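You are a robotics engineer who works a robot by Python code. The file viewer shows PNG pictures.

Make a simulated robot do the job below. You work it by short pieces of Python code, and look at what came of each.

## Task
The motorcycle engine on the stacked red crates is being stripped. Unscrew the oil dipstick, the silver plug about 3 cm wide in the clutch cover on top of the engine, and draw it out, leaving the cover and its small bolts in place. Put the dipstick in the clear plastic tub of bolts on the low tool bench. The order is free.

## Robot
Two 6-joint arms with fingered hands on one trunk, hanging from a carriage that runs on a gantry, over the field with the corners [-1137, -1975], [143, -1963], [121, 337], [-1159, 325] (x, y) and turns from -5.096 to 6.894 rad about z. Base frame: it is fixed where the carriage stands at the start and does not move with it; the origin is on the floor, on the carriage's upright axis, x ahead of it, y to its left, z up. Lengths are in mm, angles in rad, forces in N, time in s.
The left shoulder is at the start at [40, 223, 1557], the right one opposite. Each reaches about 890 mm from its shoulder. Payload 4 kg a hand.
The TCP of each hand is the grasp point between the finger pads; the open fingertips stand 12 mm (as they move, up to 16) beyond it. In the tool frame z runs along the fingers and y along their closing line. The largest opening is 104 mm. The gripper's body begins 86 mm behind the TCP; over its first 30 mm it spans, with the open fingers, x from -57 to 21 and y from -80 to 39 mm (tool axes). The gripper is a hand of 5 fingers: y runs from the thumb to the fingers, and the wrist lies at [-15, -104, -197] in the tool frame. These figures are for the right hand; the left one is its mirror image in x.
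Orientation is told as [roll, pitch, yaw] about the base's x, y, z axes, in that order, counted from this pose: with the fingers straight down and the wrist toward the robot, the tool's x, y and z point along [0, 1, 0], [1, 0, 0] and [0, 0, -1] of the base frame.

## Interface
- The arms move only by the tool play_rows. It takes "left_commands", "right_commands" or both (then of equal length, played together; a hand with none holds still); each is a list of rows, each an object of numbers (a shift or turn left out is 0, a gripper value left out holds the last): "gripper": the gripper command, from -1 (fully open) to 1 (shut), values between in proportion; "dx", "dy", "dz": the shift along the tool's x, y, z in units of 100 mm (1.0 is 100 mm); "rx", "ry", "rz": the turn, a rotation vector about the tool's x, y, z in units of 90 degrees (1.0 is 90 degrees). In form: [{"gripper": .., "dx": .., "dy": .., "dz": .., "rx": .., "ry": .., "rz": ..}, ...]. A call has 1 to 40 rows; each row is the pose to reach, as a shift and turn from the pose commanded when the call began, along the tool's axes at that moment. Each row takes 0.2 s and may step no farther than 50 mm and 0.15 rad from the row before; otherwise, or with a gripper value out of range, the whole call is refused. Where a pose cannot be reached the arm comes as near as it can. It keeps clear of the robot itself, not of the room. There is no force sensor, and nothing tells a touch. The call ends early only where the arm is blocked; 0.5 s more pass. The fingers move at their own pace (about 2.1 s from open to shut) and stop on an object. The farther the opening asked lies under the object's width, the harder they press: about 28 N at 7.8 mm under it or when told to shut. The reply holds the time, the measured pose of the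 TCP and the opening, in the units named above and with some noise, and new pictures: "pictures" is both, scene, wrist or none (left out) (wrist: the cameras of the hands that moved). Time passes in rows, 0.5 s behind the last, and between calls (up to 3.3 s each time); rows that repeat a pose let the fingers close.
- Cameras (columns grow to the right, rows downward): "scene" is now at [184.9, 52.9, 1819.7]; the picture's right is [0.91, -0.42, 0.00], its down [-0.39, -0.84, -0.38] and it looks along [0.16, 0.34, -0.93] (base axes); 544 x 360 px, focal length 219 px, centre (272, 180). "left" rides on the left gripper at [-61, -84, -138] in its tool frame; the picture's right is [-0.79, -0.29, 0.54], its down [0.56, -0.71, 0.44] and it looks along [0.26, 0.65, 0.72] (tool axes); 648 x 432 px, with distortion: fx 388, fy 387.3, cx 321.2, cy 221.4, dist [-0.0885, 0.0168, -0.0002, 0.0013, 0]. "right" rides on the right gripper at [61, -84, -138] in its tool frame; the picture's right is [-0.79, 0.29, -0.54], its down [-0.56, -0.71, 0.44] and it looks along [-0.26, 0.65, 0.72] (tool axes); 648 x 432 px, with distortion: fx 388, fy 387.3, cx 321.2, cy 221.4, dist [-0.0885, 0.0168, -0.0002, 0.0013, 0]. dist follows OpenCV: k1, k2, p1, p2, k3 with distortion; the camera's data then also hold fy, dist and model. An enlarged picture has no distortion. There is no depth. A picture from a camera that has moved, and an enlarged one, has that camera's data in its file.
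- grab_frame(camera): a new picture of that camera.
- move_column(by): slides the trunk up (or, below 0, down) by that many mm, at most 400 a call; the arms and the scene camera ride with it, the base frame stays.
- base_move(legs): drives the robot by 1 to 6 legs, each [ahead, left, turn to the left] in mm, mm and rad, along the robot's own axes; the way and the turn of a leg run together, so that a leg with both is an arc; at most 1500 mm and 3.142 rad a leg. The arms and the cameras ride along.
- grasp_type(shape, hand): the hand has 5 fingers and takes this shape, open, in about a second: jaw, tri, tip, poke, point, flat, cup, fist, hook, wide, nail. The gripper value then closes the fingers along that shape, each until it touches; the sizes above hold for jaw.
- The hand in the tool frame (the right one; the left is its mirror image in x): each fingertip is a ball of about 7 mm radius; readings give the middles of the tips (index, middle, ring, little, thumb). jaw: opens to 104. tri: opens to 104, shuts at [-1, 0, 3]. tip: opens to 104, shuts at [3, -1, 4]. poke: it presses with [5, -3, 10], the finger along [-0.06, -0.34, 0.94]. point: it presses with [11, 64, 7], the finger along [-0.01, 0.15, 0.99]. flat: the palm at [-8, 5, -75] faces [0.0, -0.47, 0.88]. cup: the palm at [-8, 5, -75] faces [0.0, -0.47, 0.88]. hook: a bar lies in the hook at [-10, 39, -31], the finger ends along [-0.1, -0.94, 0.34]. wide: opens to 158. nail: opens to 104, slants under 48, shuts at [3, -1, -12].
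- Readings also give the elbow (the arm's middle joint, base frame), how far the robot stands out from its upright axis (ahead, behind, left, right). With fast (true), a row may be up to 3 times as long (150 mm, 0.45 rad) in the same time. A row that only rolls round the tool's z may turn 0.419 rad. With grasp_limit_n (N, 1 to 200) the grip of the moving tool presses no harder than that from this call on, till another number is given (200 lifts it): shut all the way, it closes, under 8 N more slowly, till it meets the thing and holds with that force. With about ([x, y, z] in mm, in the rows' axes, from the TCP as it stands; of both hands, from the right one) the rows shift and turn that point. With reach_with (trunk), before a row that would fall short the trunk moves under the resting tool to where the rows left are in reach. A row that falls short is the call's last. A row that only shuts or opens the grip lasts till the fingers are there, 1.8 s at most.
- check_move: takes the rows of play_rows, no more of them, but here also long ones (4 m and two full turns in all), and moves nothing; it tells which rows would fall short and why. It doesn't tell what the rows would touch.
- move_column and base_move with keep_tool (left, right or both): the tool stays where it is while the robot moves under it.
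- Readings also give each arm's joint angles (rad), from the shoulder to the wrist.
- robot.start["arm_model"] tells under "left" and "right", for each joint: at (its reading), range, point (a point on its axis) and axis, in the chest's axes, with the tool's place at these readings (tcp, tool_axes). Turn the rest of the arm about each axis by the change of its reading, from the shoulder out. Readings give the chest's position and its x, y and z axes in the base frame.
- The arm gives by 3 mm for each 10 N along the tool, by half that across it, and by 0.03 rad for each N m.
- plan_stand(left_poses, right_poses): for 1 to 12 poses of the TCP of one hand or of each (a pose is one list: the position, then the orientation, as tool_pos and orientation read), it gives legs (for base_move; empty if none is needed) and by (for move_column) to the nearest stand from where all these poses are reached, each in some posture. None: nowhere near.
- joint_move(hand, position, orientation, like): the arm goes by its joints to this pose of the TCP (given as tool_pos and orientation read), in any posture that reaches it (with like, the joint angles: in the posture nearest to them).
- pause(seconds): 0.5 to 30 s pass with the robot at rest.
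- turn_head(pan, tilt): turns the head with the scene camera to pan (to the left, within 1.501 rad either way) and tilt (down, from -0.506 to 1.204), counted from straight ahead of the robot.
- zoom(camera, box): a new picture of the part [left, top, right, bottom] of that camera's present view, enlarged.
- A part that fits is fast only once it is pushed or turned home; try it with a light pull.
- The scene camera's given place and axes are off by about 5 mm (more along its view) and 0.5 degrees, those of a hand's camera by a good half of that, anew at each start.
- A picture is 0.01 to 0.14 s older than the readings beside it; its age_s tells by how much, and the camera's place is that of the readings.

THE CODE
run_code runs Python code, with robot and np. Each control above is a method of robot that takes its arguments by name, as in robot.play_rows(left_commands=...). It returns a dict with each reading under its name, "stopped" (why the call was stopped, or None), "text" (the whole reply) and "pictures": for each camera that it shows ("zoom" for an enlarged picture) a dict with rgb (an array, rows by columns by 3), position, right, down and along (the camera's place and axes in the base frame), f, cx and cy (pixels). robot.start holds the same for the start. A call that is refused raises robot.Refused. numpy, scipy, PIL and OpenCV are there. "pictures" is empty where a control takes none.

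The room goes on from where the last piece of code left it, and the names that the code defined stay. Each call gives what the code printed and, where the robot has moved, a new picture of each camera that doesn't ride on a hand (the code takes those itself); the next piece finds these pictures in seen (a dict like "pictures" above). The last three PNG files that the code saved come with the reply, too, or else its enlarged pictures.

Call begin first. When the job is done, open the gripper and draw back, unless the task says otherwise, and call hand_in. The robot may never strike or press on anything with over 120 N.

Request:
begin()

```text
The code runs in /workdir/runs/start0.
clock: 0.0
left_tool_pos: [298.8, 440.0, 981.2]
left_orientation: [0.0, 0.001, -0.001]
left_opening: 103.4
left_shape: jaw
left_fingertips: [[-10.2, 57.8, 3.4], [9.8, 58.9, 4.8], [30.7, 58.9, -0.6], [54.9, 55.0, -17.9], [-0.1, -59.0, 2.2]]
left_joint angles: [-0.604, 0.621, 0.0, 1.826, 0.36, -0.548, 0.286]
left_elbow: [-94.7, 422.5, 1309.1]
right_tool_pos: [620.0, 50.9, 981.1]
right_orientation: [0.0, 0.001, -0.001]
right_opening: 103.7
right_shape: jaw
right_fingertips: [[11.0, 58.0, 3.2], [-9.9, 59.7, 3.8], [-31.9, 59.6, -0.7], [-55.2, 56.1, -18.1], [1.1, -58.9, 1.5]]
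right_joint angles: [0.901, -0.33, 0.0, 0.127, 2.433, 0.504, -2.412]
right_elbow: [312.3, -110.8, 1380.0]
trunk travel left (down, up): [-730.0, 70.0]
robot x, y, heading: [1.6, 0.3, -0.003]
stands out: [697.0, 165.0, 503.0, 294.0]
chest position: [-0.3, -0.5, 1557.0]
chest axes: [[1.0, 0.0, 0.0], [0.0, 1.0, 0.0], [0.0, 0.0, 1.0]]
head pan, tilt: [1.133, 1.183]
at 0 s; pictures: scene
```

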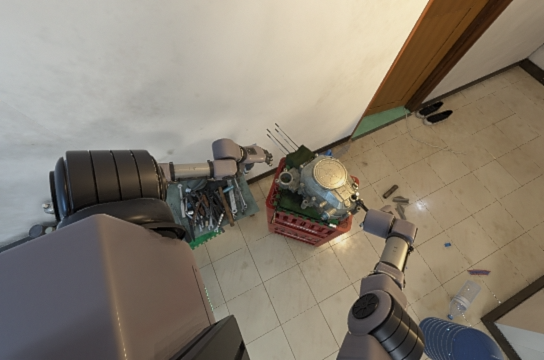

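```python
from PIL import Image
import cv2, json
print(robot.start.keys())
print(json.dumps(robot.start['arm_model']))
def save(p,n):
    Image.fromarray(np.asarray(p['rgb']).astype(np.uint8)).save(n)
def info(p): print({k:(np.round(v,4).tolist() if not isinstance(v,(str,type(None))) else v) for k,v in p.items() if k!='rgb'})
z1=robot.zoom(camera='scene',box=[255,125,385,255])['pictures']['zoom']; save(z1,'a.png'); info(z1)
z2=robot.zoom(camera='scene',box=[150,140,280,270])['pictures']['zoom']; save(z2,'b.png'); info(z2)
l=robot.grab_frame(camera='left')['pictures']['left']; r=robot.grab_frame(camera='right')['pictures']['right']
info(l);info(r)
Image.fromarray(np.hstack([l['rgb'],r['rgb']])).save('c.png')
```

```text
dict_keys(['stopped', 'text', 'clock', 'left_tool_pos', 'left_orientation', 'left_opening', 'left_shape', 'left_fingertips', 'left_joint angles', 'left_elbow', 'right_tool_pos', 'right_orientation', 'right_opening', 'right_shape', 'right_fingertips', 'right_joint angles', 'right_elbow', 'trunk travel left (down, up)', 'robot x, y, heading', 'stands out', 'chest position', 'chest axes', 'head pan, tilt', 'pictures', 'arm_model'])
{"left": {"at": [-0.60423, 0.62099, 0.0, 1.82527, 0.35936, -0.54716, 0.28641], "range": [[-1.15192, 2.96706], [-0.40143, 2.56563], [0.0, 0.0], [0.03491, 2.51327], [-2.86234, 2.86234], [-2.00713, 2.00713], [-3.00197, 3.00197]], "point": [[40.0, 152.3, 0.0], [40.0, 223.0, 0.0], [-7.7, 283.1, -69.1], [-94.1, 423.2, -247.5], [-11.1, 425.8, -309.1], [194.7, 455.1, -378.6], [227.8, 455.1, -422.5]], "axis": [[0.0, -1.0, 0.0], [0.823, 0.0, -0.5681], [0.0, 0.0, 0.0], [-0.3306, -0.8133, -0.4789], [-0.9128, 0.1465, 0.3813], [-0.2251, -0.9593, -0.1703], [-0.6021, -0.0004, 0.7984]], "slides": [false, false, false, false, false, false, false],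 "tcp": [299.2, 440.2, -575.8], "tool_axes": [[-0.0006, 1.0, 0.0001], [1.0, 0.0006, 0.0003], [0.0003, 0.0001, -1.0]]}, "right": {"at": [0.90007, -0.33057, 0.0, 0.12811, 2.43281, 0.50388, -2.41117], "range": [[-1.15192, 2.96706], [-0.40143, 2.56563], [0.0, 0.0], [0.03491, 2.51327], [-2.86234, 2.86234], [-2.00713, 2.00713], [-3.00197, 3.00197]], "point": [[40.0, -152.4, 0.0], [40.0, -223.0, 0.0], [116.5, -189.5, -60.7], [313.8, -111.3, -178.6], [378.5, -78.2, -252.1], [516.2, 36.0, -378.6], [549.3, 36.0, -422.6]], "axis": [[0.0, -1.0, 0.0], [-0.6215, 0.0, -0.7834], [0.0, 0.0, 0.0], [0.2543, -0.9458, -0.2018], [0.8143, 0.322, -0.483], [-0.5327, 0.745, -0.4015], [0.6018, -0.0001, -0.7986]], "slides": [false, false, false, false, false, false, false], "tcp": [620.6, 51.0, -575.9], "tool_axes": [[0.0001, 1.0, 0.0], [1.0, -0.0001, 0.0], [0.0, 0.0, -1.0]]}}
{'position': [184.9, 52.9, 1819.7], 'right': [0.9054, -0.4246, 0.0], 'down': [-0.3931, -0.8383, -0.3777], 'along': [0.1604, 0.342, -0.9259], 'f': 606.8, 'cx': 139.1, 'cy': 152.3, 'age_s': 0.036}
{'position': [184.9, 52.9, 1819.7], 'right': [0.9054, -0.4246, 0.0], 'down': [-0.3931, -0.8383, -0.3777], 'along': [0.1604, 0.342, -0.9259], 'f': 606.8, 'cx': 429.8, 'cy': 110.8, 'age_s': 0.036}
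{'position': [216.0, 379.8, 1118.0], 'right': [-0.2873, -0.7885, -0.5438], 'down': [-0.706, 0.558, -0.4361], 'along': [0.6473, 0.2586, -0.7171], 'f': 388.0, 'cx': 321.2, 'cy': 221.4, 'fy': 387.3, 'dist': [-0.0885, 0.0168, -0.0002, 0.0013, 0.0], 'model': 'radial', 'age_s': 0.029}
{'position': [536.7, 112.2, 1118.8], 'right': [0.2905, -0.7884, 0.5423], 'down': [-0.7058, -0.5593, -0.4348], 'along': [0.6461, -0.2564, -0.7189], 'f': 388.0, 'cx': 321.2, 'cy': 221.4, 'fy': 387.3, 'dist': [-0.0885, 0.0168, -0.0002, 0.0013, 0.0], 'model': 'radial', 'age_s': 0.029}
at 0 s; pictures: a.png, b.png, c.png
```

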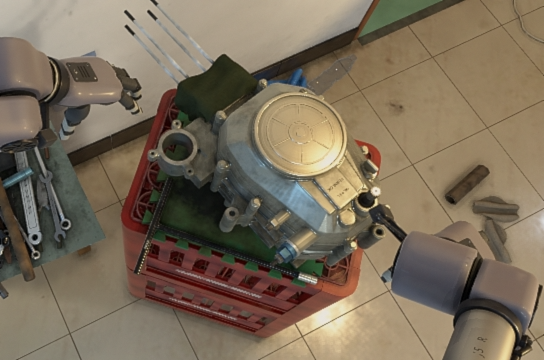

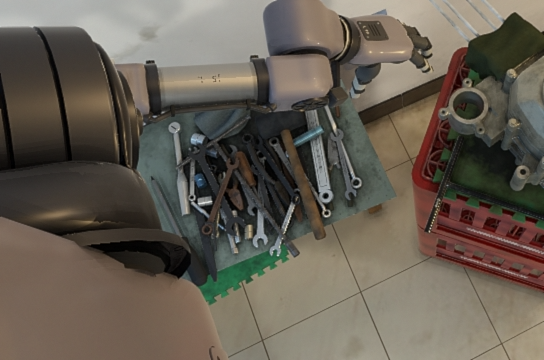

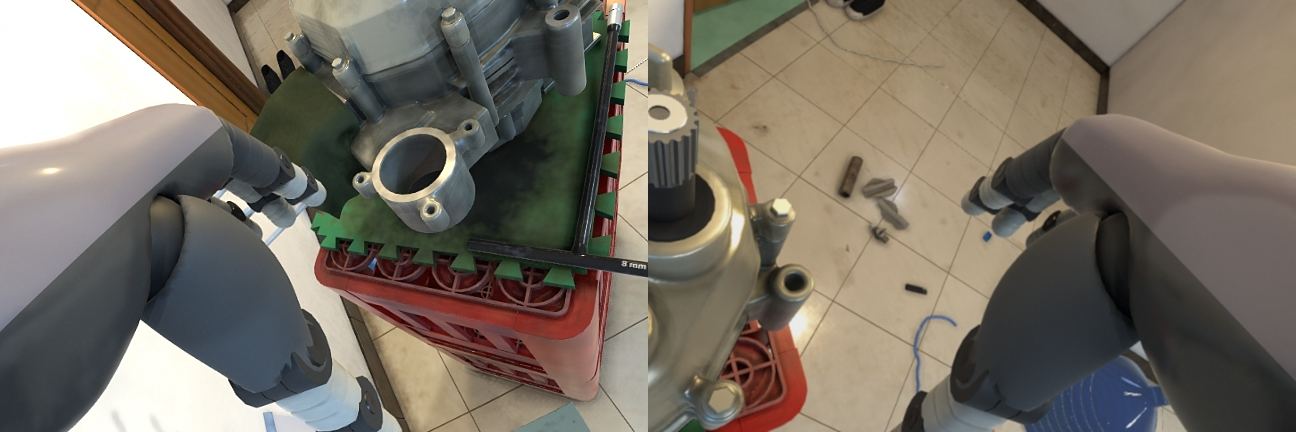

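```python
def zm(cam,box,n,scale=1.5):
    z=robot.zoom(camera=cam,box=box)['pictures']['zoom']
    im=Image.fromarray(z['rgb']); im=im.resize((int(im.width*scale),int(im.height*scale)),Image.LANCZOS); im.save(n); info(z); return z
z1=zm('scene',[280,150,370,230],'a.png',2)
z2=zm('scene',[300,190,360,230],'b.png',2)
print(robot.start['text'])
```

```text
{'position': [184.9, 52.9, 1819.7], 'right': [0.9054, -0.4246, 0.0], 'down': [-0.3931, -0.8383, -0.3777], 'along': [0.1604, 0.342, -0.9259], 'f': 986.1, 'cx': 33.5, 'cy': 135.0, 'age_s': 0.036}
{'position': [184.9, 52.9, 1819.7], 'right': [0.9054, -0.4246, 0.0], 'down': [-0.3931, -0.8383, -0.3777], 'along': [0.1604, 0.342, -0.9259], 'f': 1972.1, 'cx': -250.0, 'cy': -90.0, 'age_s': 0.036}
clock: 0.0
left_tool_pos: [298.8, 440.0, 981.2]
left_orientation: [0.0, 0.001, -0.001]
left_opening: 103.4
left_shape: jaw
left_fingertips: [[-10.2, 57.8, 3.4], [9.8, 58.9, 4.8], [30.7, 58.9, -0.6], [54.9, 55.0, -17.9], [-0.1, -59.0, 2.2]]
left_joint angles: [-0.604, 0.621, 0.0, 1.826, 0.36, -0.548, 0.286]
left_elbow: [-94.7, 422.5, 1309.1]
right_tool_pos: [620.0, 50.9, 981.1]
right_orientation: [0.0, 0.001, -0.001]
right_opening: 103.7
right_shape: jaw
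right_fingertips: [[11.0, 58.0, 3.2], [-9.9, 59.7, 3.8], [-31.9, 59.6, -0.7], [-55.2, 56.1, -18.1], [1.1, -58.9, 1.5]]
right_joint angles: [0.901, -0.33, 0.0, 0.127, 2.433, 0.504, -2.412]
right_elbow: [312.3, -110.8, 1380.0]
trunk travel left (down, up): [-730.0, 70.0]
robot x, y, heading: [1.6, 0.3, -0.003]
stands out: [697.0, 165.0, 503.0, 294.0]
chest position: [-0.3, -0.5, 1557.0]
chest axes: [[1.0, 0.0, 0.0], [0.0, 1.0, 0.0], [0.0, 0.0, 1.0]]
head pan, tilt: [1.133, 1.183]
at 0 s; pictures: a.png, b.png
```

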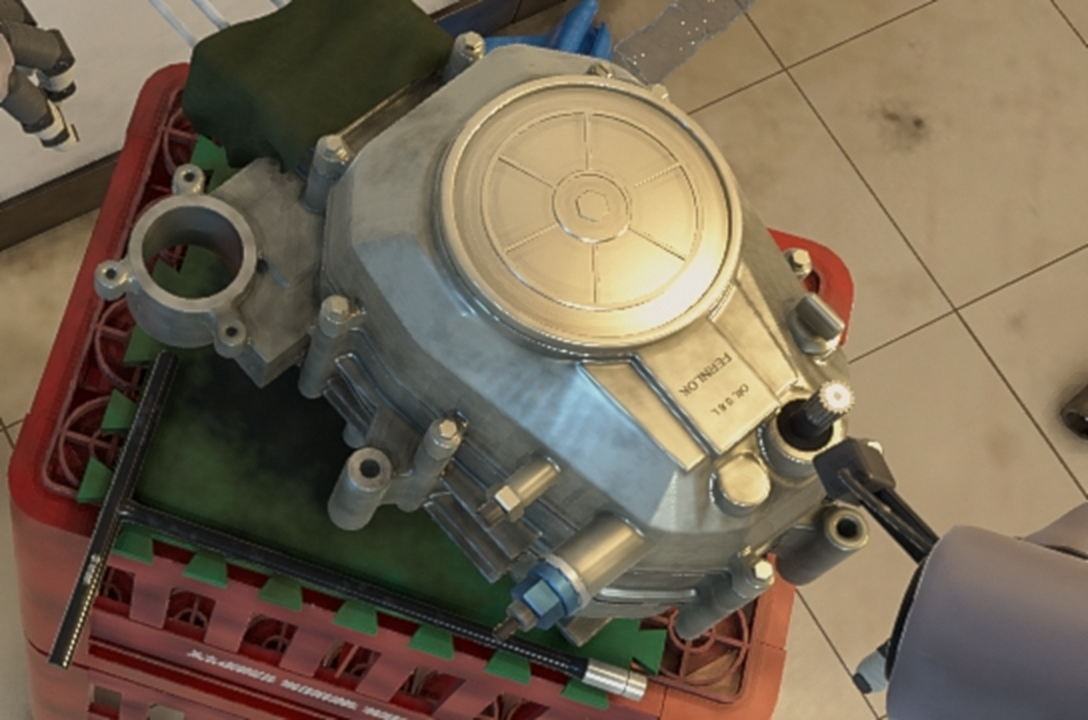

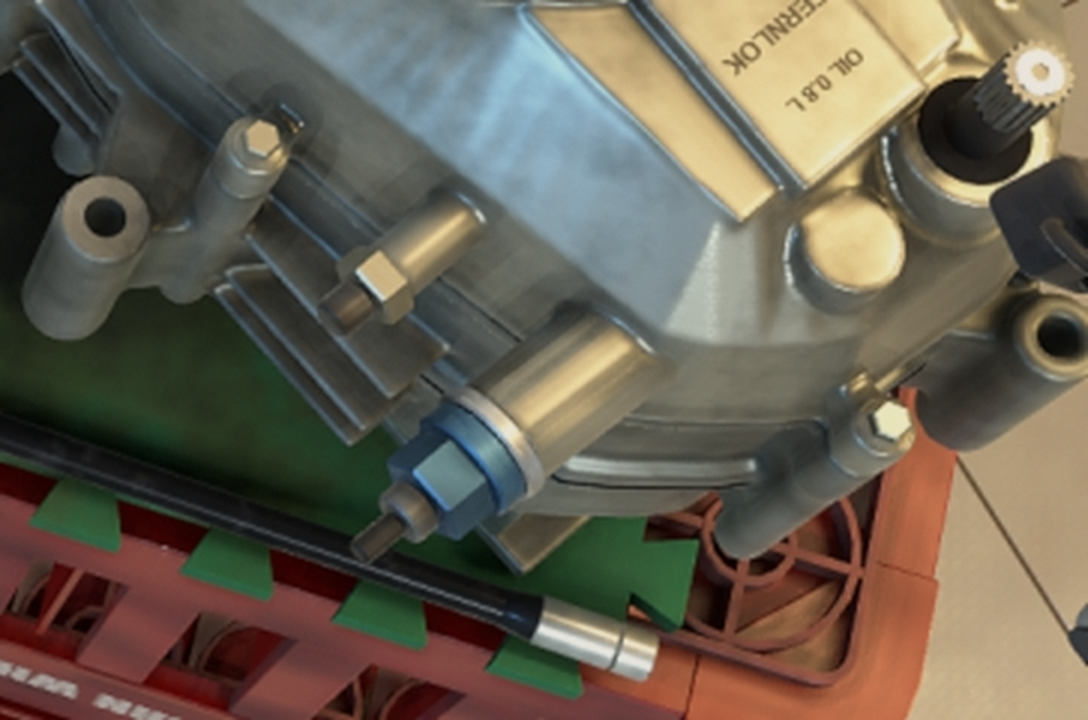

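```python
z3=zm('scene',[340,170,385,200],'a.png',2)
```

```text
{'position': [184.9, 52.9, 1819.7], 'right': [0.9054, -0.4246, 0.0], 'down': [-0.3931, -0.8383, -0.3777], 'along': [0.1604, 0.342, -0.9259], 'f': 2629.5, 'cx': -814.0, 'cy': 120.0, 'age_s': 0.036}
at 0 s; pictures: a.png
```

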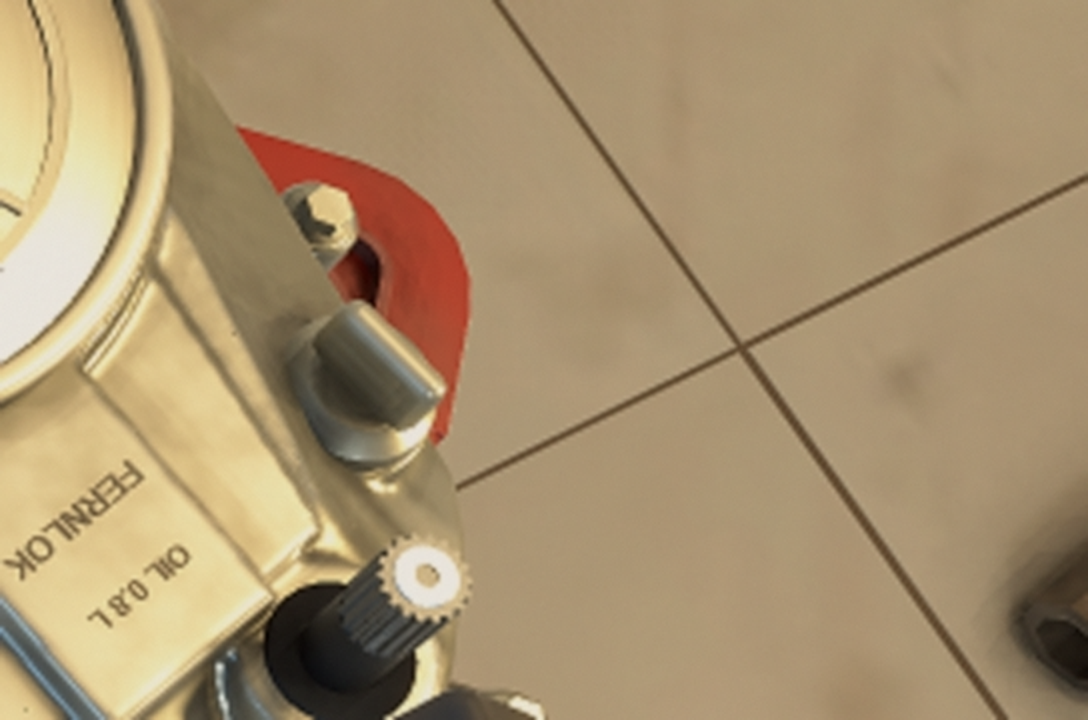

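```python
from scipy.spatial.transform import Rotation as Rot, Slerp
R0=np.array([[0,1,0],[1,0,0],[0,0,-1.]]).T
S=dict(robot.start)
def upd(r):
    global S
    for k,v in r.items():
        if k not in('pictures','arm_model'): S[k]=v
    if r.get('stopped'): print('STOPPED',r['stopped'])
    return r
def o2R(o): return Rot.from_euler('xyz',o).as_matrix()@R0
def R2o(R): return Rot.from_matrix(R@R0.T).as_euler('xyz')
def meas(h): return np.array(S[h+'_tool_pos'],float), o2R(S[h+'_orientation'])
CMD={h:meas(h) for h in('left','right')}
def rows_for(h,poses,g=None,base=None):
    p0,Rr=base if base is not None else CMD[h]
    out=[]
    for i,(p,R) in enumerate(poses):
        d=Rr.T@(np.array(p)-p0)/100; rv=Rot.from_matrix(Rr.T@R).as_rotvec()/(np.pi/2)
        row=dict(dx=d[0],dy=d[1],dz=d[2],rx=rv[0],ry=rv[1],rz=rv[2])
        if g is not None: row['gripper']=g[i] if hasattr(g,'__len__') else g
        out.append({k:float(v) for k,v in row.items()})
    return out
def interp(a,b,step=30,astep=0.12):
    p0,Ra=a;p1,Rb=b;p1=np.array(p1,float)
    rv=Rot.from_matrix(Ra.T@Rb).as_rotvec()
    n=max(1,int(np.ceil(max(np.linalg.norm(p1-p0)/step,np.linalg.norm(rv)/astep))))
    return [(p0+(p1-p0)*i/n,Ra@Rot.from_rotvec(rv*i/n).as_matrix()) for i in range(1,n+1)]
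def st(h):
    print(h,'pos',S[h+'_tool_pos'],'ori',S[h+'_orientation'],'open',S[h+'_opening'],'q',S[h+'_joint angles'],'chest',S['chest position'])
def play(h,poses,g=None,**kw):
    r=upd(robot.play_rows(**{h+'_commands':rows_for(h,poses,g)},**kw))
    pm,Rm=meas(h)
    e=np.linalg.norm(pm-poses[-1][0]); ea=np.linalg.norm(Rot.from_matrix(Rm.T@poses[-1][1]).as_rotvec())
    if r.get('stopped') or e>8 or ea>0.06:
        print('OFF',e,ea); print(r['text']); CMD[h]=(pm,Rm)
    else: CMD[h]=(np.array(poses[-1][0],float),poses[-1][1])
    return r
def go(h,p=None,R=None,g=None,step=30,astep=0.12,**kw):
    p=CMD[h][0] if p is None else np.array(p,float); R=CMD[h][1] if R is None else R
    r=play(h,interp(CMD[h],(p,R),step,astep),g,**kw); st(h); return r
def chk(h,poses):
    r=robot.check_move(**{h+'_commands':rows_for(h,poses)}); print(r['text']); return r
def ray(p,u,v):
    if 'dist' in p and p['dist'] is not None:
        K=np.array([[p['f'],0,p['cx']],[0,p.get('fy',p['f']),p['cy']],[0,0,1.]])
        x,y=cv2.undistortPoints(np.array([[[u,v]]],float),K,np.array(p['dist'],float))[0,0]
    else: x=(u-p['cx'])/p['f'];y=(v-p['cy'])/p['f']
    d=np.array(p['along'])+x*np.array(p['right'])+y*np.array(p['down'])
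    return np.array(p['position'],float),d/np.linalg.norm(d)
def proj(p,X):
    X=np.atleast_2d(np.array(X,float))-np.array(p['position'])
    c=np.stack([X@np.array(p['right']),X@np.array(p['down']),X@np.array(p['along'])],1)
    K=np.array([[p['f'],0,p['cx']],[0,p.get('fy',p['f']),p['cy']],[0,0,1.]])
    D=np.array(p['dist'],float) if p.get('dist') is not None else np.zeros(5)
    return cv2.projectPoints(c,np.zeros(3),np.zeros(3),K,D)[0][:,0]
def tri(rs):
    A=np.zeros((3,3));b=np.zeros(3)
    for o,d in rs: M=np.eye(3)-np.outer(d,d);A+=M;b+=M@o
    X=np.linalg.solve(A,b)
    return X,[round(float(np.linalg.norm(np.cross(X-o,d))),2) for o,d in rs]
def onz(r,z): o,d=r; return o+d*(z-o[2])/d[2]
def grab(c,n=None,scale=1.5):
    p=robot.grab_frame(camera=c)['pictures'][c]
    if n:
        im=Image.fromarray(p['rgb']); im.resize((int(im.width*scale),int(im.height*scale)),Image.LANCZOS).save(n)
    return p
np.set_printoptions(precision=3,suppress=True)
go('right',[620,51,1120],o2R([0,0,0]))
go('right',[600,130,1120])
r1=grab('right','a.png')
```

```text
OFF 130.14246040397424 0.0014142135329103115
clock: 0.8
left_tool_pos: [298.9, 440.0, 981.2]
left_orientation: [0.0, 0.001, -0.001]
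left_opening: 103.4
left_shape: jaw
left_fingertips: [[-10.2, 57.8, 3.4], [9.8, 58.9, 4.8], [30.7, 58.9, -0.6], [54.9, 55.0, -17.9], [-0.1, -59.0, 2.2]]
left_joint angles: [-0.604, 0.621, 0.0, 1.826, 0.36, -0.546, 0.286]
left_elbow: [-94.7, 422.5, 1309.1]
right_tool_pos: [622.4, 53.3, 989.9]
right_orientation: [0.0, 0.001, -0.001]
right_opening: 103.7
right_shape: jaw
right_fingertips: [[11.0, 58.0, 3.2], [-9.9, 59.7, 3.8], [-31.9, 59.6, -0.7], [-55.2, 56.1, -18.1], [1.1, -58.9, 1.5]]
right_joint angles: [0.963, -0.337, 0.0, 0.033, 2.4, 0.483, -2.351]
right_elbow: [322.3, -108.8, 1396.1]
right hand out of reach, approached as far as the arm can: row 1 (row 1: joint 3 at its end (1 is at the shoulder); short by 20.0 mm and 0.0 rad)
right joints allow a turn about the tool's z of: [0.175, 0.0]
trunk travel left (down, up): [-730.0, 70.0]
robot x, y, heading: [1.6, 0.3, -0.003]
stands out: [698.0, 165.0, 503.0, 294.0]
chest position: [-0.2, -0.5, 1557.0]
chest axes: [[1.0, 0.0, 0.0001], [0.0, 1.0, 0.0], [-0.0001, 0.0, 1.0]]
head pan, tilt: [1.133, 1.183]
right pos [622.4, 53.3, 989.9] ori [0.0, 0.001, -0.001] open 103.7 q [0.963, -0.337, 0.0, 0.033, 2.4, 0.483, -2.351] chest [-0.2, -0.5, 1557.0]
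OFF 151.1748987100702 0.0
clock: 1.3
left_tool_pos: [298.8, 440.1, 981.2]
left_orientation: [0.0, 0.001, -0.001]
left_opening: 103.4
left_shape: jaw
left_fingertips: [[-10.2, 57.8, 3.4], [9.8, 58.9, 4.8], [30.7, 58.9, -0.6], [54.9, 55.0, -17.9], [-0.1, -59.0, 2.2]]
left_joint angles: [-0.604, 0.621, 0.0, 1.826, 0.36, -0.548, 0.286]
left_elbow: [-94.7, 422.5, 1309.1]
right_tool_pos: [622.1, 54.0, 991.2]
right_orientation: [0.0, 0.001, -0.001]
right_opening: 103.7
right_shape: jaw
right_fingertips: [[11.0, 58.0, 3.2], [-9.9, 59.7, 3.8], [-31.9, 59.6, -0.7], [-55.2, 56.1, -18.1], [1.1, -58.9, 1.5]]
right_joint angles: [0.963, -0.339, 0.0, 0.038, 2.403, 0.489, -2.354]
right_elbow: [323.2, -111.9, 1396.9]
right hand out of reach, approached as far as the arm can: row 1 (row 1: joint 3 at its end (1 is at the shoulder); short by 23.0 mm and 0.0 rad)
right joints allow a turn about the tool's z of: [0.175, 0.0]
trunk travel left (down, up): [-730.0, 70.0]
robot x, y, heading: [1.6, 0.3, -0.003]
stands out: [699.0, 165.0, 503.0, 294.0]
chest position: [-0.2, -0.4, 1557.0]
chest axes: [[1.0, 0.0, 0.0001], [0.0, 1.0, 0.0001], [-0.0001, -0.0001, 1.0]]
head pan, tilt: [1.133, 1.183]
right pos [622.1, 54.0, 991.2] ori [0.0, 0.001, -0.001] open 103.7 q [0.963, -0.339, 0.0, 0.038, 2.403, 0.489, -2.354] chest [-0.2, -0.4, 1557.0]
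at 1 s; pictures: scene, a.png
```

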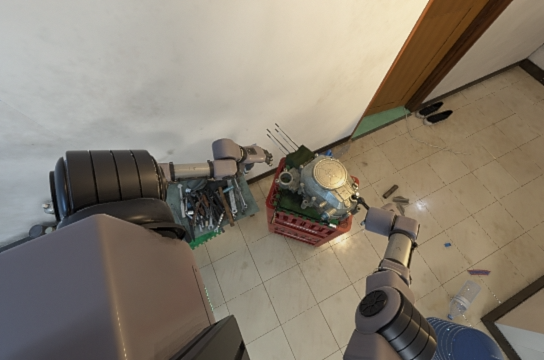

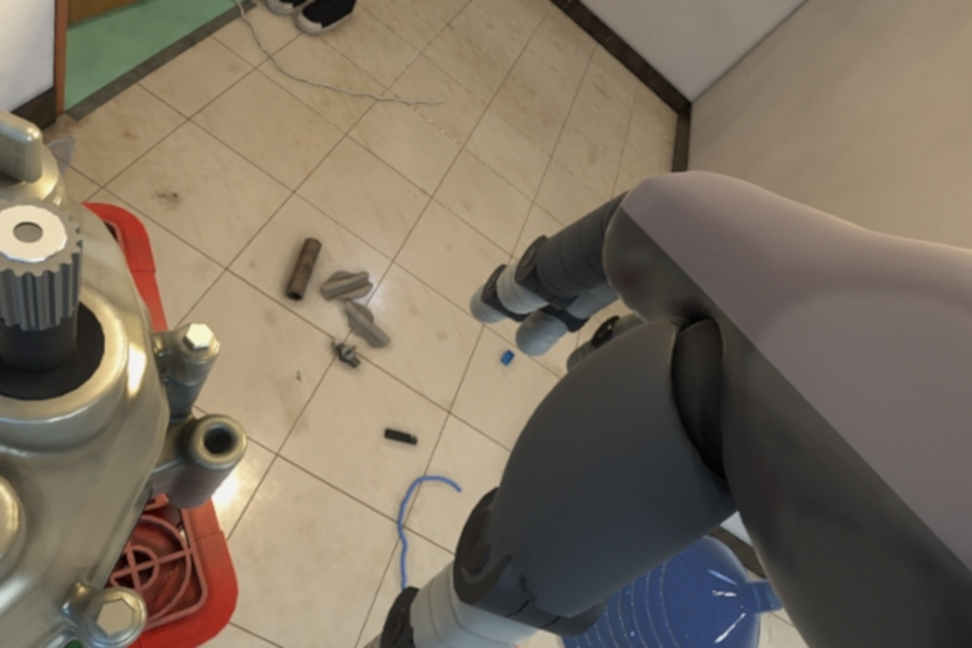

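```python
print('shaft',tri([ray(r1,28/1.5,232/1.5),ray(z3,427/2,574/2)]))
print('tab near end top',tri([ray(r1,32/1.5,135/1.5),ray(z3,433/2,392/2)]))
print('bolt',tri([ray(r1,199/1.5,338/1.5),ray(z1,872/2,447/2)]))
print('tube',tri([ray(r1,218/1.5,440/1.5),ray(z1,847/2,527/2)]))
print('bolt2',tri([ray(r1,115/1.5,617/1.5),ray(z1,764/2,572/2)]))
AM=robot.start['arm_model']
J=[0,1,3,4,5,6]
def fk(h,q,full=False):
    m=AM[h];T=np.eye(4);pts=[];axs=[]
    for i in range(7):
        a=np.array(m['axis'][i]);p=np.array(m['point'][i])
        pts.append(T[:3,:3]@p+T[:3,3]); axs.append(T[:3,:3]@a)
        if i==2: continue
        Rr=Rot.from_rotvec(a/np.linalg.norm(a)*(q[i]-m['at'][i])).as_matrix()
        A=np.eye(4);A[:3,:3]=Rr;A[:3,3]=p-Rr@p;T=T@A
    P=T[:3,:3]@np.array(m['tcp'])+T[:3,3];R=T[:3,:3]@np.array(m['tool_axes']).T
    return (P,R,np.array(pts),np.array(axs)) if full else (P,R)
def ik(h,P,R,q0,it=40):
    q=np.array(q0,float);rg=np.array(AM[h]['range'])
    for k in range(it):
        p,Rr,pts,axs=fk(h,q,True)
        e=np.r_[(P-p)/300,Rot.from_matrix(R@Rr.T).as_rotvec()]
        if np.linalg.norm(e)<1e-3: return q,True
        Jm=np.array([np.r_[np.cross(axs[i],p-pts[i])/300,axs[i]] for i in J]).T
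        dq=Jm.T@np.linalg.solve(Jm@Jm.T+1e-3*np.eye(6),e)
        dq*=min(1,0.5/np.abs(dq).max())
        q[J]+=dq;q=np.clip(q,rg[:,0],rg[:,1])
    return q,False
print(fk('right',S['right_joint angles']))
r=robot.plan_stand(right_poses=[[627,193,1100,0,0,0]]);print(r['text'])
r=robot.plan_stand(left_poses=[[627,193,1100,0,0,0]]);print(r['text'])
```

```text
shaft (array([ 580.266,  152.382, 1049.354]), [1.24, 1.24])
tab near end top (array([ 616.287,  183.127, 1015.1  ]), [1.24, 1.24])
bolt (array([ 598.953,  130.806, 1013.343]), [1.48, 1.48])
tube (array([616.341, 114.147, 917.615]), [1.49, 1.49])
bolt2 (array([550.491, 110.346, 962.643]), [2.11, 2.11])
(array([ 621.65 ,   53.551, -566.531]), array([[ 0.   ,  1.   , -0.002],
       [ 1.   , -0.   , -0.   ],
       [-0.   , -0.002, -1.   ]]))
legs: [[0.0, 75.0, 0.0], [0.0, 0.0, 0.524]]
by: 0.0
legs: []
by: -100.0
at 1 s; pictures: scene
```

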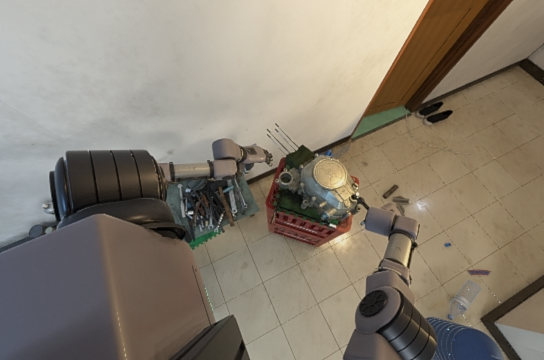

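```python
class Off(Exception): pass
def play(h,poses,g=None,**kw):
    r=upd(robot.play_rows(**{h+'_commands':rows_for(h,poses,g)},**kw))
    pm,Rm=meas(h)
    e=np.linalg.norm(pm-poses[-1][0]); ea=np.linalg.norm(Rot.from_matrix(Rm.T@poses[-1][1]).as_rotvec())
    if r.get('stopped') or e>8 or ea>0.08:
        print('OFF',e,ea); print(r['text']); CMD[h]=(pm,Rm); raise Off()
    CMD[h]=(np.array(poses[-1][0],float),poses[-1][1])
    return r
def sync():
    for h in CMD: CMD[h]=meas(h)
upd(robot.move_column(by=65)); sync(); st('left'); st('right')
chk('right',interp(CMD['right'],([520,-40,1180],o2R([0,0,0]))))
chk('left',interp(CMD['left'],([330,400,1200],o2R([0,0,0]))))
```

```text
left pos [299.9, 439.8, 1046.0] ori [0.0, 0.001, 0.001] open 103.4 q [-0.604, 0.621, 0.0, 1.826, 0.36, -0.548, 0.288] chest [0.7, -0.1, 1621.5]
right pos [622.5, 53.5, 1056.3] ori [0.0, 0.001, -0.001] open 103.7 q [0.97, -0.34, 0.0, 0.028, 2.396, 0.485, -2.346] chest [0.7, -0.1, 1621.5]
right hand would fall short: row 1, 2, 3, 4, 5, 6, 7 (row 1: joint 3 at its end (1 is at the shoulder); short by 27.0 mm and 0.0 rad; no clear posture reaches the last pose from here; with reach_with the robot looks for a place from which the rows are in reach)
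right fingertips at the last pose, as now bent (base frame): [[578.0, -28.0, 1177.0], [579.0, -49.0, 1176.0], [579.0, -70.0, 1180.0], [575.0, -94.0, 1198.0], [461.0, -39.0, 1179.0]]
left hand would fall short: row 6 (row 6: the arm can't take that pose from this posture; short by 8.0 mm and 0.0 rad; the last pose is in reach with the trunk moved by -500.0 mm; with reach_with the robot looks for a place from which the rows are in reach)
left fingertips at the last pose, as now bent (base frame): [[387.0, 389.0, 1197.0], [388.0, 410.0, 1196.0], [388.0, 431.0, 1200.0], [384.0, 455.0, 1218.0], [270.0, 400.0, 1198.0]]
at 3 s; pictures: scene
```

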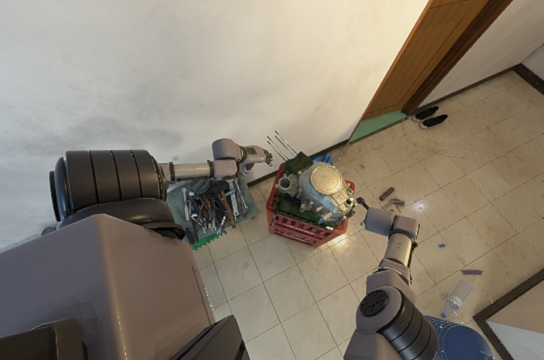

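```python
import time
def rotm(a,t):
    x,y,z=a;c=np.cos(t);s=np.sin(t);C=1-c
    return np.array([[c+x*x*C,x*y*C-z*s,x*z*C+y*s],[y*x*C+z*s,c+y*y*C,y*z*C-x*s],[z*x*C-y*s,z*y*C+x*s,c+z*z*C]])
AX={h:[np.array(a)/(np.linalg.norm(a) or 1) for a in AM[h]['axis']] for h in AM}
PT={h:np.array(AM[h]['point']) for h in AM}
# batch FK/IK
def bfk(h,Q):
    n=len(Q);Rm=np.tile(np.eye(3),(n,1,1));t=np.zeros((n,3));pts=np.zeros((n,7,3));axs=np.zeros((n,7,3))
    for i in range(7):
        a=AX[h][i];p=PT[h][i]
        pts[:,i]=Rm@p+t;axs[:,i]=Rm@a
        if i==2: continue
        Rr=Rot.from_rotvec(np.outer(Q[:,i]-AM[h]['at'][i],a)).as_matrix()
        t=t+np.einsum('nij,nj->ni',Rm,p-Rr@p);Rm=Rm@Rr
    return Rm@np.array(AM[h]['tcp'])+t,Rm@np.array(AM[h]['tool_axes']).T,pts,axs
def bik(h,P,R,Q,it=30,mx=0.4):
    Q=Q.copy();rg=np.array(AM[h]['range'])
    for k in range(it+1):
        p,Rr,pts,axs=bfk(h,Q)
        e=np.c_[(P-p)/300,Rot.from_matrix(R@Rr.transpose(0,2,1)).as_rotvec()]
        if k==it: break
        Jm=np.concatenate([np.cross(axs[:,J],p[:,None]-pts[:,J])/300,axs[:,J]],2).transpose(0,2,1)
        dq=np.einsum('nji,nj->ni',Jm,np.linalg.solve(Jm@Jm.transpose(0,2,1)+3e-4*np.eye(6),e[...,None])[...,0])
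        dq*=np.minimum(1,mx/(np.abs(dq).max(1)+1e-9))[:,None]
        Q[:,J]+=dq;Q=np.clip(Q,rg[:,0],rg[:,1])
    return Q,np.linalg.norm(e,axis=1)<4e-3
t0=time.time()
h='left';rg=np.array(AM[h]['range'])
G=np.array([[x,y,z] for x in range(200,701,100) for y in range(-100,601,100) for z in range(-700,-99,100)],float)
rng=np.random.default_rng(0)
res=[]
K=6
PP=np.repeat(G,K,0)
out={}
for y0 in(-0.8,):
    Q,ok=bik(h,PP,np.tile(o2R([0,0,y0]),(len(PP),1,1)),rng.uniform(rg[:,0],rg[:,1],(len(PP),7))*0.6,40)
    Q0=Q[ok];P0=PP[ok];lim=np.zeros((len(P0),2))
    for j,sg in enumerate((-1,1)):
        Q=Q0.copy();alive=np.ones(len(Q),bool)
        for k in range(1,26):
            idx=np.where(alive)[0]
            if not len(idx):break
            Qn,o=bik(h,P0[idx],np.tile(o2R([0,0,y0+sg*k*0.12]),(len(idx),1,1)),Q[idx],4)
            o&=np.abs(Qn-Q[idx]).max(1)<0.45
            Q[idx]=Qn;alive[idx]=o;lim[idx[o],j]=sg*k*0.12
    w=lim[:,1]-lim[:,0]
    seenp=set()
    for i in np.argsort(-w):
        if tuple(P0[i]) in seenp: continue
        seenp.add(tuple(P0[i]))
        if len(seenp)>45:break
        print(P0[i],lim[i]+y0,round(w[i],2),Q0[i].round(2))
print(time.time()-t0)
```

```text
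[ 300.  200. -700.] [-3.08  2.2 ] 5.28 [-0.3   0.03  0.    1.53  0.64 -0.85 -1.12]
[ 400.  200. -600.] [-3.08  2.2 ] 5.28 [-0.12  0.02  0.    1.7   0.51 -1.14 -0.9 ]
[ 300.  300. -700.] [-2.96  2.2 ] 5.16 [-0.28  0.28  0.    1.47  0.94 -0.83 -1.19]
[ 200.  300. -700.] [-2.96  2.2 ] 5.16 [-0.54  0.32  0.    1.62  1.02 -0.72 -1.24]
[ 400.  300. -600.] [-2.96  2.2 ] 5.16 [-0.12  0.31  0.    1.64  0.81 -1.08 -0.92]
[ 200.  500. -600.] [-2.84  2.2 ] 5.04 [-0.72  1.04  0.    1.57  1.98 -0.57 -1.54]
[ 400.  400. -600.] [-2.72  2.2 ] 4.92 [-0.08  0.55  0.    1.48  1.11 -1.02 -1.05]
[ 200.  400. -600.] [-2.72  2.2 ] 4.92 [-0.78  0.83  0.    1.87  1.33 -0.53 -1.03]
[ 300.  500. -600.] [-2.72  2.2 ] 4.92 [-0.35  0.87  0.    1.44  1.61 -0.84 -1.31]
[ 300.  400. -700.] [-2.72  2.2 ] 4.92 [-0.21  0.49  0.    1.27  1.27 -0.83 -1.38]
[ 300.  400. -600.] [-2.48  2.2 ] 4.68 [-0.43  0.69  0.    1.72  1.21 -0.82 -0.99]
[ 200.  300. -600.] [-2.48  2.2 ] 4.68 [-0.73  0.47  0.    2.02  0.87 -0.76 -0.88]
[ 300.  300. -600.] [-2.36  2.2 ] 4.56 [-0.43  0.39  0.    1.88  0.84 -0.96 -0.87]
[ 200.  300. -500.] [-2.24  2.2 ] 4.44 [-0.95  0.78  0.    2.33  0.71 -0.65 -0.43]
[ 500.  300. -500.] [-2.12  2.2 ] 4.32 [ 0.16  0.31  0.    1.64  0.76 -1.33 -0.78]
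[ 500.  400. -500.] [-2.12  2.2 ] 4.32 [ 0.2   0.54  0.    1.47  1.02 -1.26 -0.9 ]
[ 600.  200. -400.] [-2.12  2.2 ] 4.32 [ 0.51  0.01  0.    1.51  0.46 -1.54 -0.7 ]
[ 300.  300. -500.] [-2.12  2.2 ] 4.32 [-0.54  0.61  0.    2.2   0.83 -1.   -0.55]
[ 300.  400. -500.] [-2.24  2.08] 4.32 [-0.69  1.11  0.    2.05  1.24 -0.56 -0.59]
[ 400.  400. -500.] [-2.   2.2] 4.2 [-0.2   0.76  0.    1.82  1.17 -1.05 -0.75]
[ 400.  500. -500.] [-2.   2.2] 4.2 [-0.14  0.94  0.    1.54  1.49 -1.02 -1.02]
[ 400.  200. -700.] [-2.12  2.08] 4.2 [-0.02  0.02  0.    1.27  0.63 -0.87 -1.11]
[ 400.  300. -500.] [-1.88  2.2 ] 4.08 [-0.17  0.43  0.    1.97  0.82 -1.24 -0.66]
[ 600.  300. -400.] [-1.88  2.2 ] 4.08 [ 0.53  0.26  0.    1.44  0.71 -1.51 -0.75]
[ 500.  200. -600.] [-2.    2.08] 4.08 [ 0.18  0.02  0.    1.36  0.52 -1.11 -0.93]
[ 200.  600. -600.] [-3.8   0.28] 4.08 [-0.38  0.88  0.    0.68 -0.96  1.09  0.92]
[ 400.  300. -700.] [-1.76  2.2 ] 3.96 [ 0.02  0.24  0.    1.19  0.9  -0.89 -1.22]
[ 500.  500. -400.] [-1.76  2.2 ] 3.96 [ 0.29  0.83  0.    1.44  1.31 -1.36 -0.9 ]
[ 500.  300. -600.] [-1.76  2.2 ] 3.96 [ 0.21  0.24  0.    1.29  0.77 -1.11 -1.01]
[ 300.  600. -500.] [-3.8  -0.08] 3.72 [-0.37  1.07  0.    0.94 -0.99  1.06  1.26]
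[ 400.  500. -600.] [-1.52  2.2 ] 3.72 [ 0.06  0.69  0.    1.15  1.37 -1.06 -1.33]
[ 600.  400. -300.] [-1.76  1.96] 3.72 [ 0.68  0.51  0.    1.42  0.95 -1.66 -0.73]
[ 400.  400. -400.] [-1.88  1.72] 3.6 [-0.31  1.15  0.    2.06  1.34 -0.88 -0.47]
[ 600.  400. -400.] [-1.4  2.2] 3.6 [ 0.6   0.46  0.    1.25  0.9  -1.47 -0.89]
[ 400.  300. -400.] [-1.76  1.84] 3.6 [-0.15  0.64  0.    2.22  0.93 -1.34 -0.39]
[ 500.  400. -400.] [-1.64  1.96] 3.6 [ 0.2   0.68  0.    1.73  1.11 -1.38 -0.67]
[ 400.  600. -500.] [-1.28  2.2 ] 3.48 [ 0.12  0.94  0.    1.08  1.59 -1.21 -1.37]
[ 500.  400. -600.] [-1.28  2.2 ] 3.48 [ 0.3   0.42  0.    1.07  1.01 -1.11 -1.19]
[ 500.  500. -500.] [-1.28  2.2 ] 3.48 [ 0.34  0.67  0.    1.15  1.21 -1.27 -1.15]
[ 500.  300. -400.] [-1.64  1.84] 3.48 [ 0.21  0.39  0.    1.88  0.82 -1.53 -0.58]
[ 600.  500. -300.] [-1.16  2.2 ] 3.36 [ 0.83  0.63  0.    1.07  1.02 -1.63 -0.98]
[ 600.  200. -500.] [-1.64  1.72] 3.36 [ 0.47  0.01  0.    1.25  0.48 -1.28 -0.84]
[ 400.  400. -700.] [-1.16  2.2 ] 3.36 [ 0.14  0.41  0.    0.93  1.18 -0.92 -1.46]
[ 300.  600. -600.] [-1.16  2.2 ] 3.36 [-0.05  0.89  0.    0.91  1.75 -1.09 -1.69]
[ 200.  400. -700.] [-3.2   0.16] 3.36 [-0.45  0.53  0.    0.99 -1.29  0.74  1.07]
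0.7620811462402344
at 3 s; pictures: none, as the robot has not moved
```

```python
print('ring',tri([ray(l,412,160),ray(z1,193/2,248/2)]))
print('tube',tri([ray(l,563,15),ray(z1,368/2,467/2)]))
print('bolt',tri([ray(l,450,12),ray(z1,336/2,305/2)]))
go('left',[330,400,1160],o2R([0,0,0]))
l2=grab('left','a.png'); r2=grab('right','b.png')
```

```text
ring (array([406.11 , 375.105, 904.706]), [0.36, 0.36])
tube (array([429.881, 235.694, 910.456]), [0.37, 0.37])
bolt (array([440.668, 301.781, 960.295]), [0.92, 0.92])
left pos [329.6, 398.4, 1159.9] ori [0.0, 0.001, 0.001] open 103.9 q [-0.674, 0.838, 0.0, 2.187, 0.258, -0.803, 0.642] chest [0.7, -0.2, 1621.5]
at 4 s; pictures: scene, a.png, b.png
```

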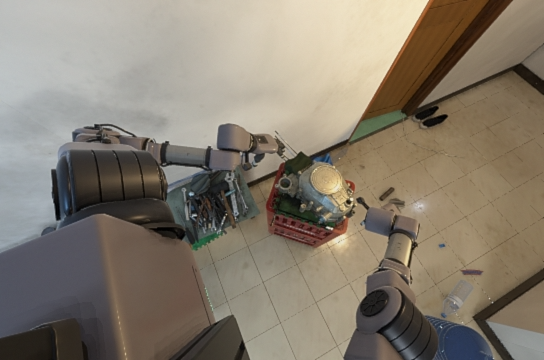

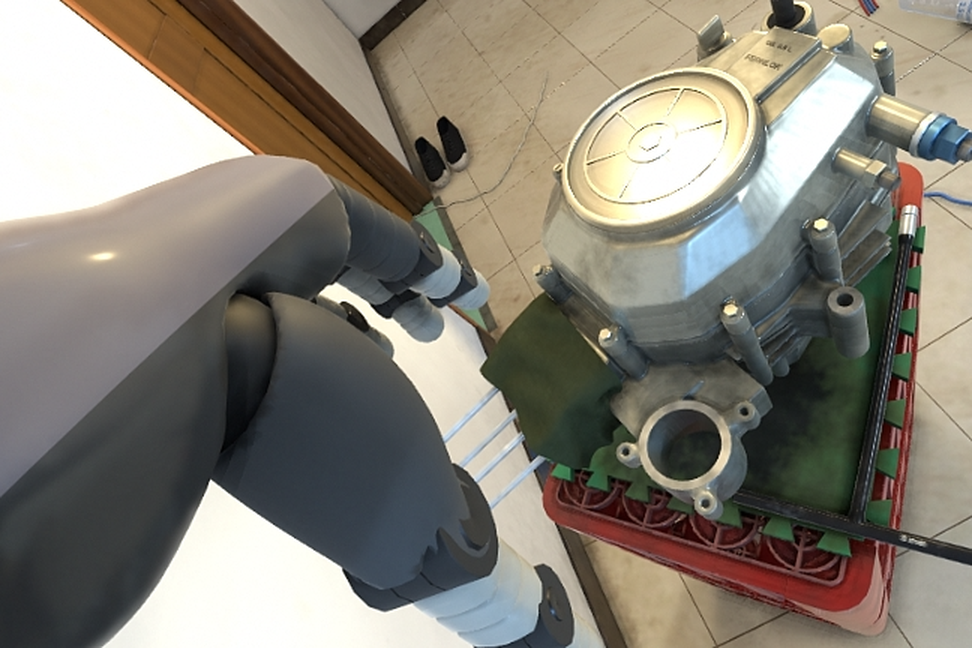

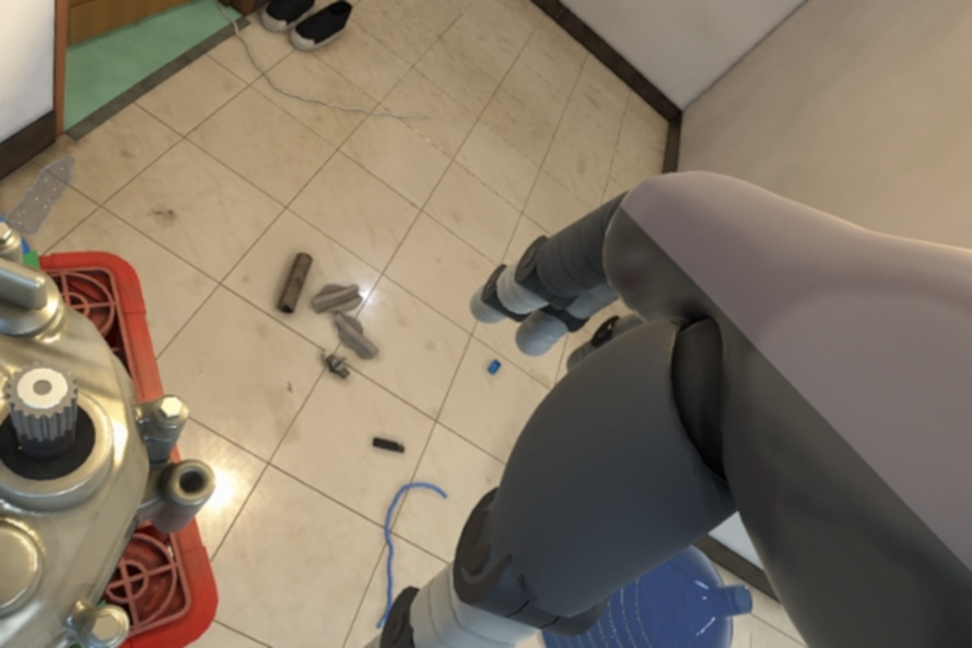

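```python
print('shaft',tri([ray(r1,28/1.5,232/1.5),ray(r2,42/1.5,387/1.5),ray(z3,427/2,574/2)]))
print('tab near end top',tri([ray(r1,32/1.5,135/1.5),ray(r2,42/1.5,285/1.5),ray(z3,433/2,392/2),ray(l2,717/1.5,18/1.5)]))
print('tab far end top',tri([ray(z3,362/2,308/2),ray(l2,700/1.5,34/1.5)]))
print('cover centre',tri([ray(z1,592/2,205/2),ray(l2,652/1.5,143/1.5)]))
print('boss',tri([ray(z1,745/2,482/2),ray(l2,835/1.5,36/1.5)]))
zb=zm('scene',[155,160,265,250],'a.png',2)
zl=zm('left',[430,0,570,90],'b.png',1.5)
```

```text
shaft (array([ 580.802,  153.064, 1048.55 ]), [1.4, 0.86, 1.23])
tab near end top (array([ 616.204,  183.189, 1014.866]), [1.05, 0.47, 1.43, 0.16])
tab far end top (array([ 615.023,  199.761, 1014.284]), [0.88, 0.88])
cover centre (array([ 548.589,  277.854, 1016.751]), [0.73, 0.73])
boss (array([549.346, 142.492, 997.696]), [0.83, 0.83])
{'position': [184.9, 52.9, 1884.3], 'right': [0.9054, -0.4246, 0.0], 'down': [-0.3931, -0.8384, -0.3776], 'along': [0.1603, 0.3418, -0.926], 'f': 876.5, 'cx': 520.0, 'cy': 80.0, 'age_s': 0.052}
{'position': [245.4, 338.5, 1296.4], 'right': [-0.2875, -0.7893, -0.5426], 'down': [-0.7067, 0.5572, -0.436], 'along': [0.6464, 0.2581, -0.718], 'f': 1635.0, 'cx': -465.7, 'cy': 997.1, 'age_s': 0.045}
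at 4 s; pictures: a.png, b.png
```

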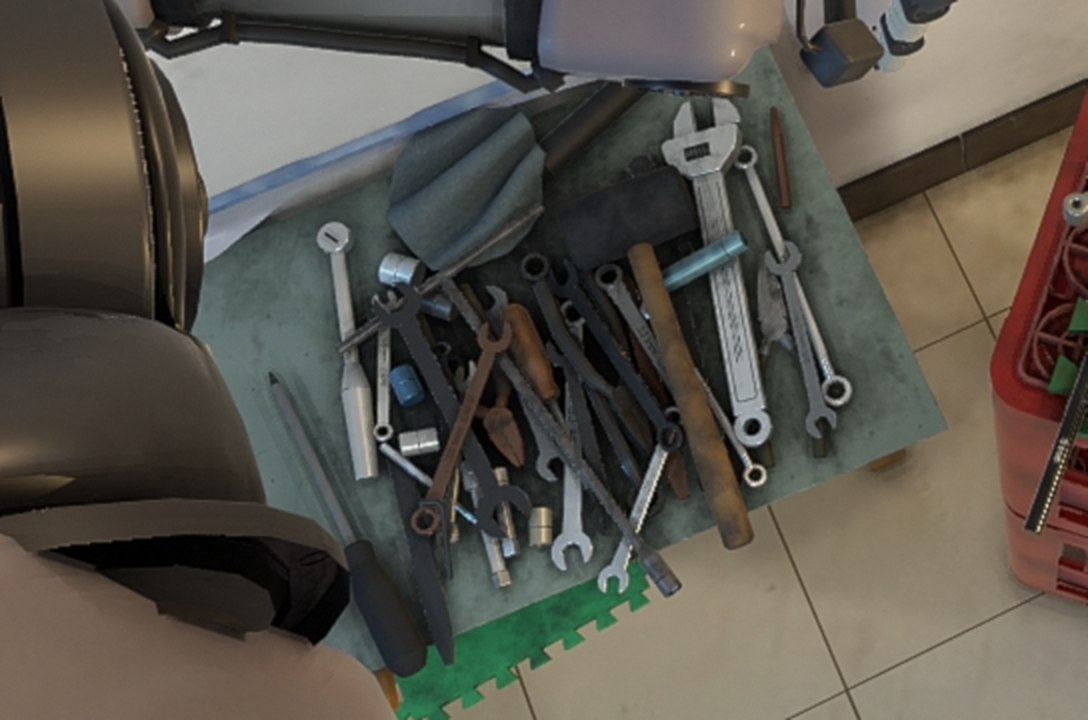

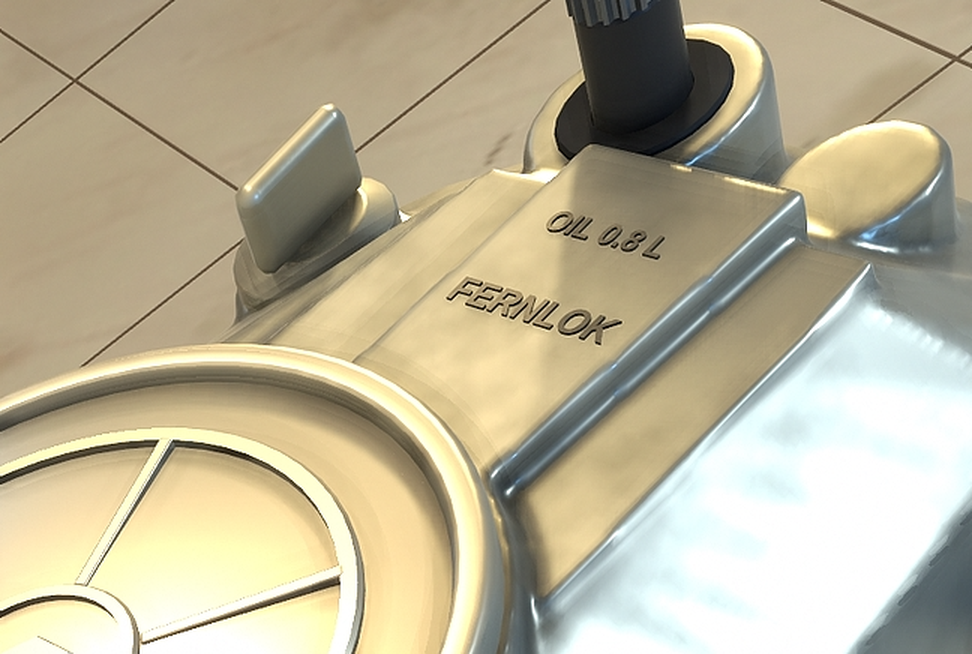

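```python
r=upd(robot.base_move(legs=[[0,-150,0],[-350,0,0]])); sync(); print(S['robot x, y, heading']); st('left'); st('right')
s2=r['pictures']['scene']
```

```text
[-348.5, -150.7, -0.004]
left pos [-17.0, 250.8, 1160.4] ori [0.0, 0.001, -0.001] open 103.9 q [-0.674, 0.838, 0.0, 2.187, 0.258, -0.803, 0.641] chest [-345.8, -150.0, 1620.7]
right pos [276.3, -97.2, 1055.9] ori [0.0, 0.001, -0.001] open 103.6 q [0.972, -0.34, 0.0, 0.026, 2.396, 0.485, -2.344] chest [-345.8, -150.0, 1620.7]
at 7 s; pictures: scene
```

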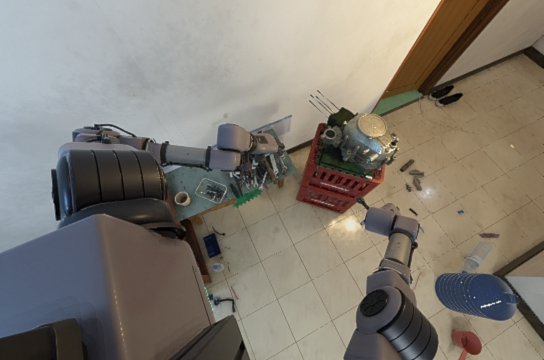

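```python
zt=zm('scene',[165,160,255,220],'a.png',2)
ze=zm('scene',[350,110,410,170],'b.png',2)
```

```text
{'position': [-161.5, -97.7, 1884.4], 'right': [0.9054, -0.4246, 0.0001], 'down': [-0.3931, -0.8383, -0.3777], 'along': [0.1605, 0.342, -0.9259], 'f': 1314.7, 'cx': 644.0, 'cy': 120.0, 'age_s': 0.039}
{'position': [-161.5, -97.7, 1884.4], 'right': [0.9054, -0.4246, 0.0001], 'down': [-0.3931, -0.8383, -0.3777], 'along': [0.1605, 0.342, -0.9259], 'f': 1314.7, 'cx': -376.0, 'cy': 420.0, 'age_s': 0.039}
at 7 s; pictures: a.png, b.png
```

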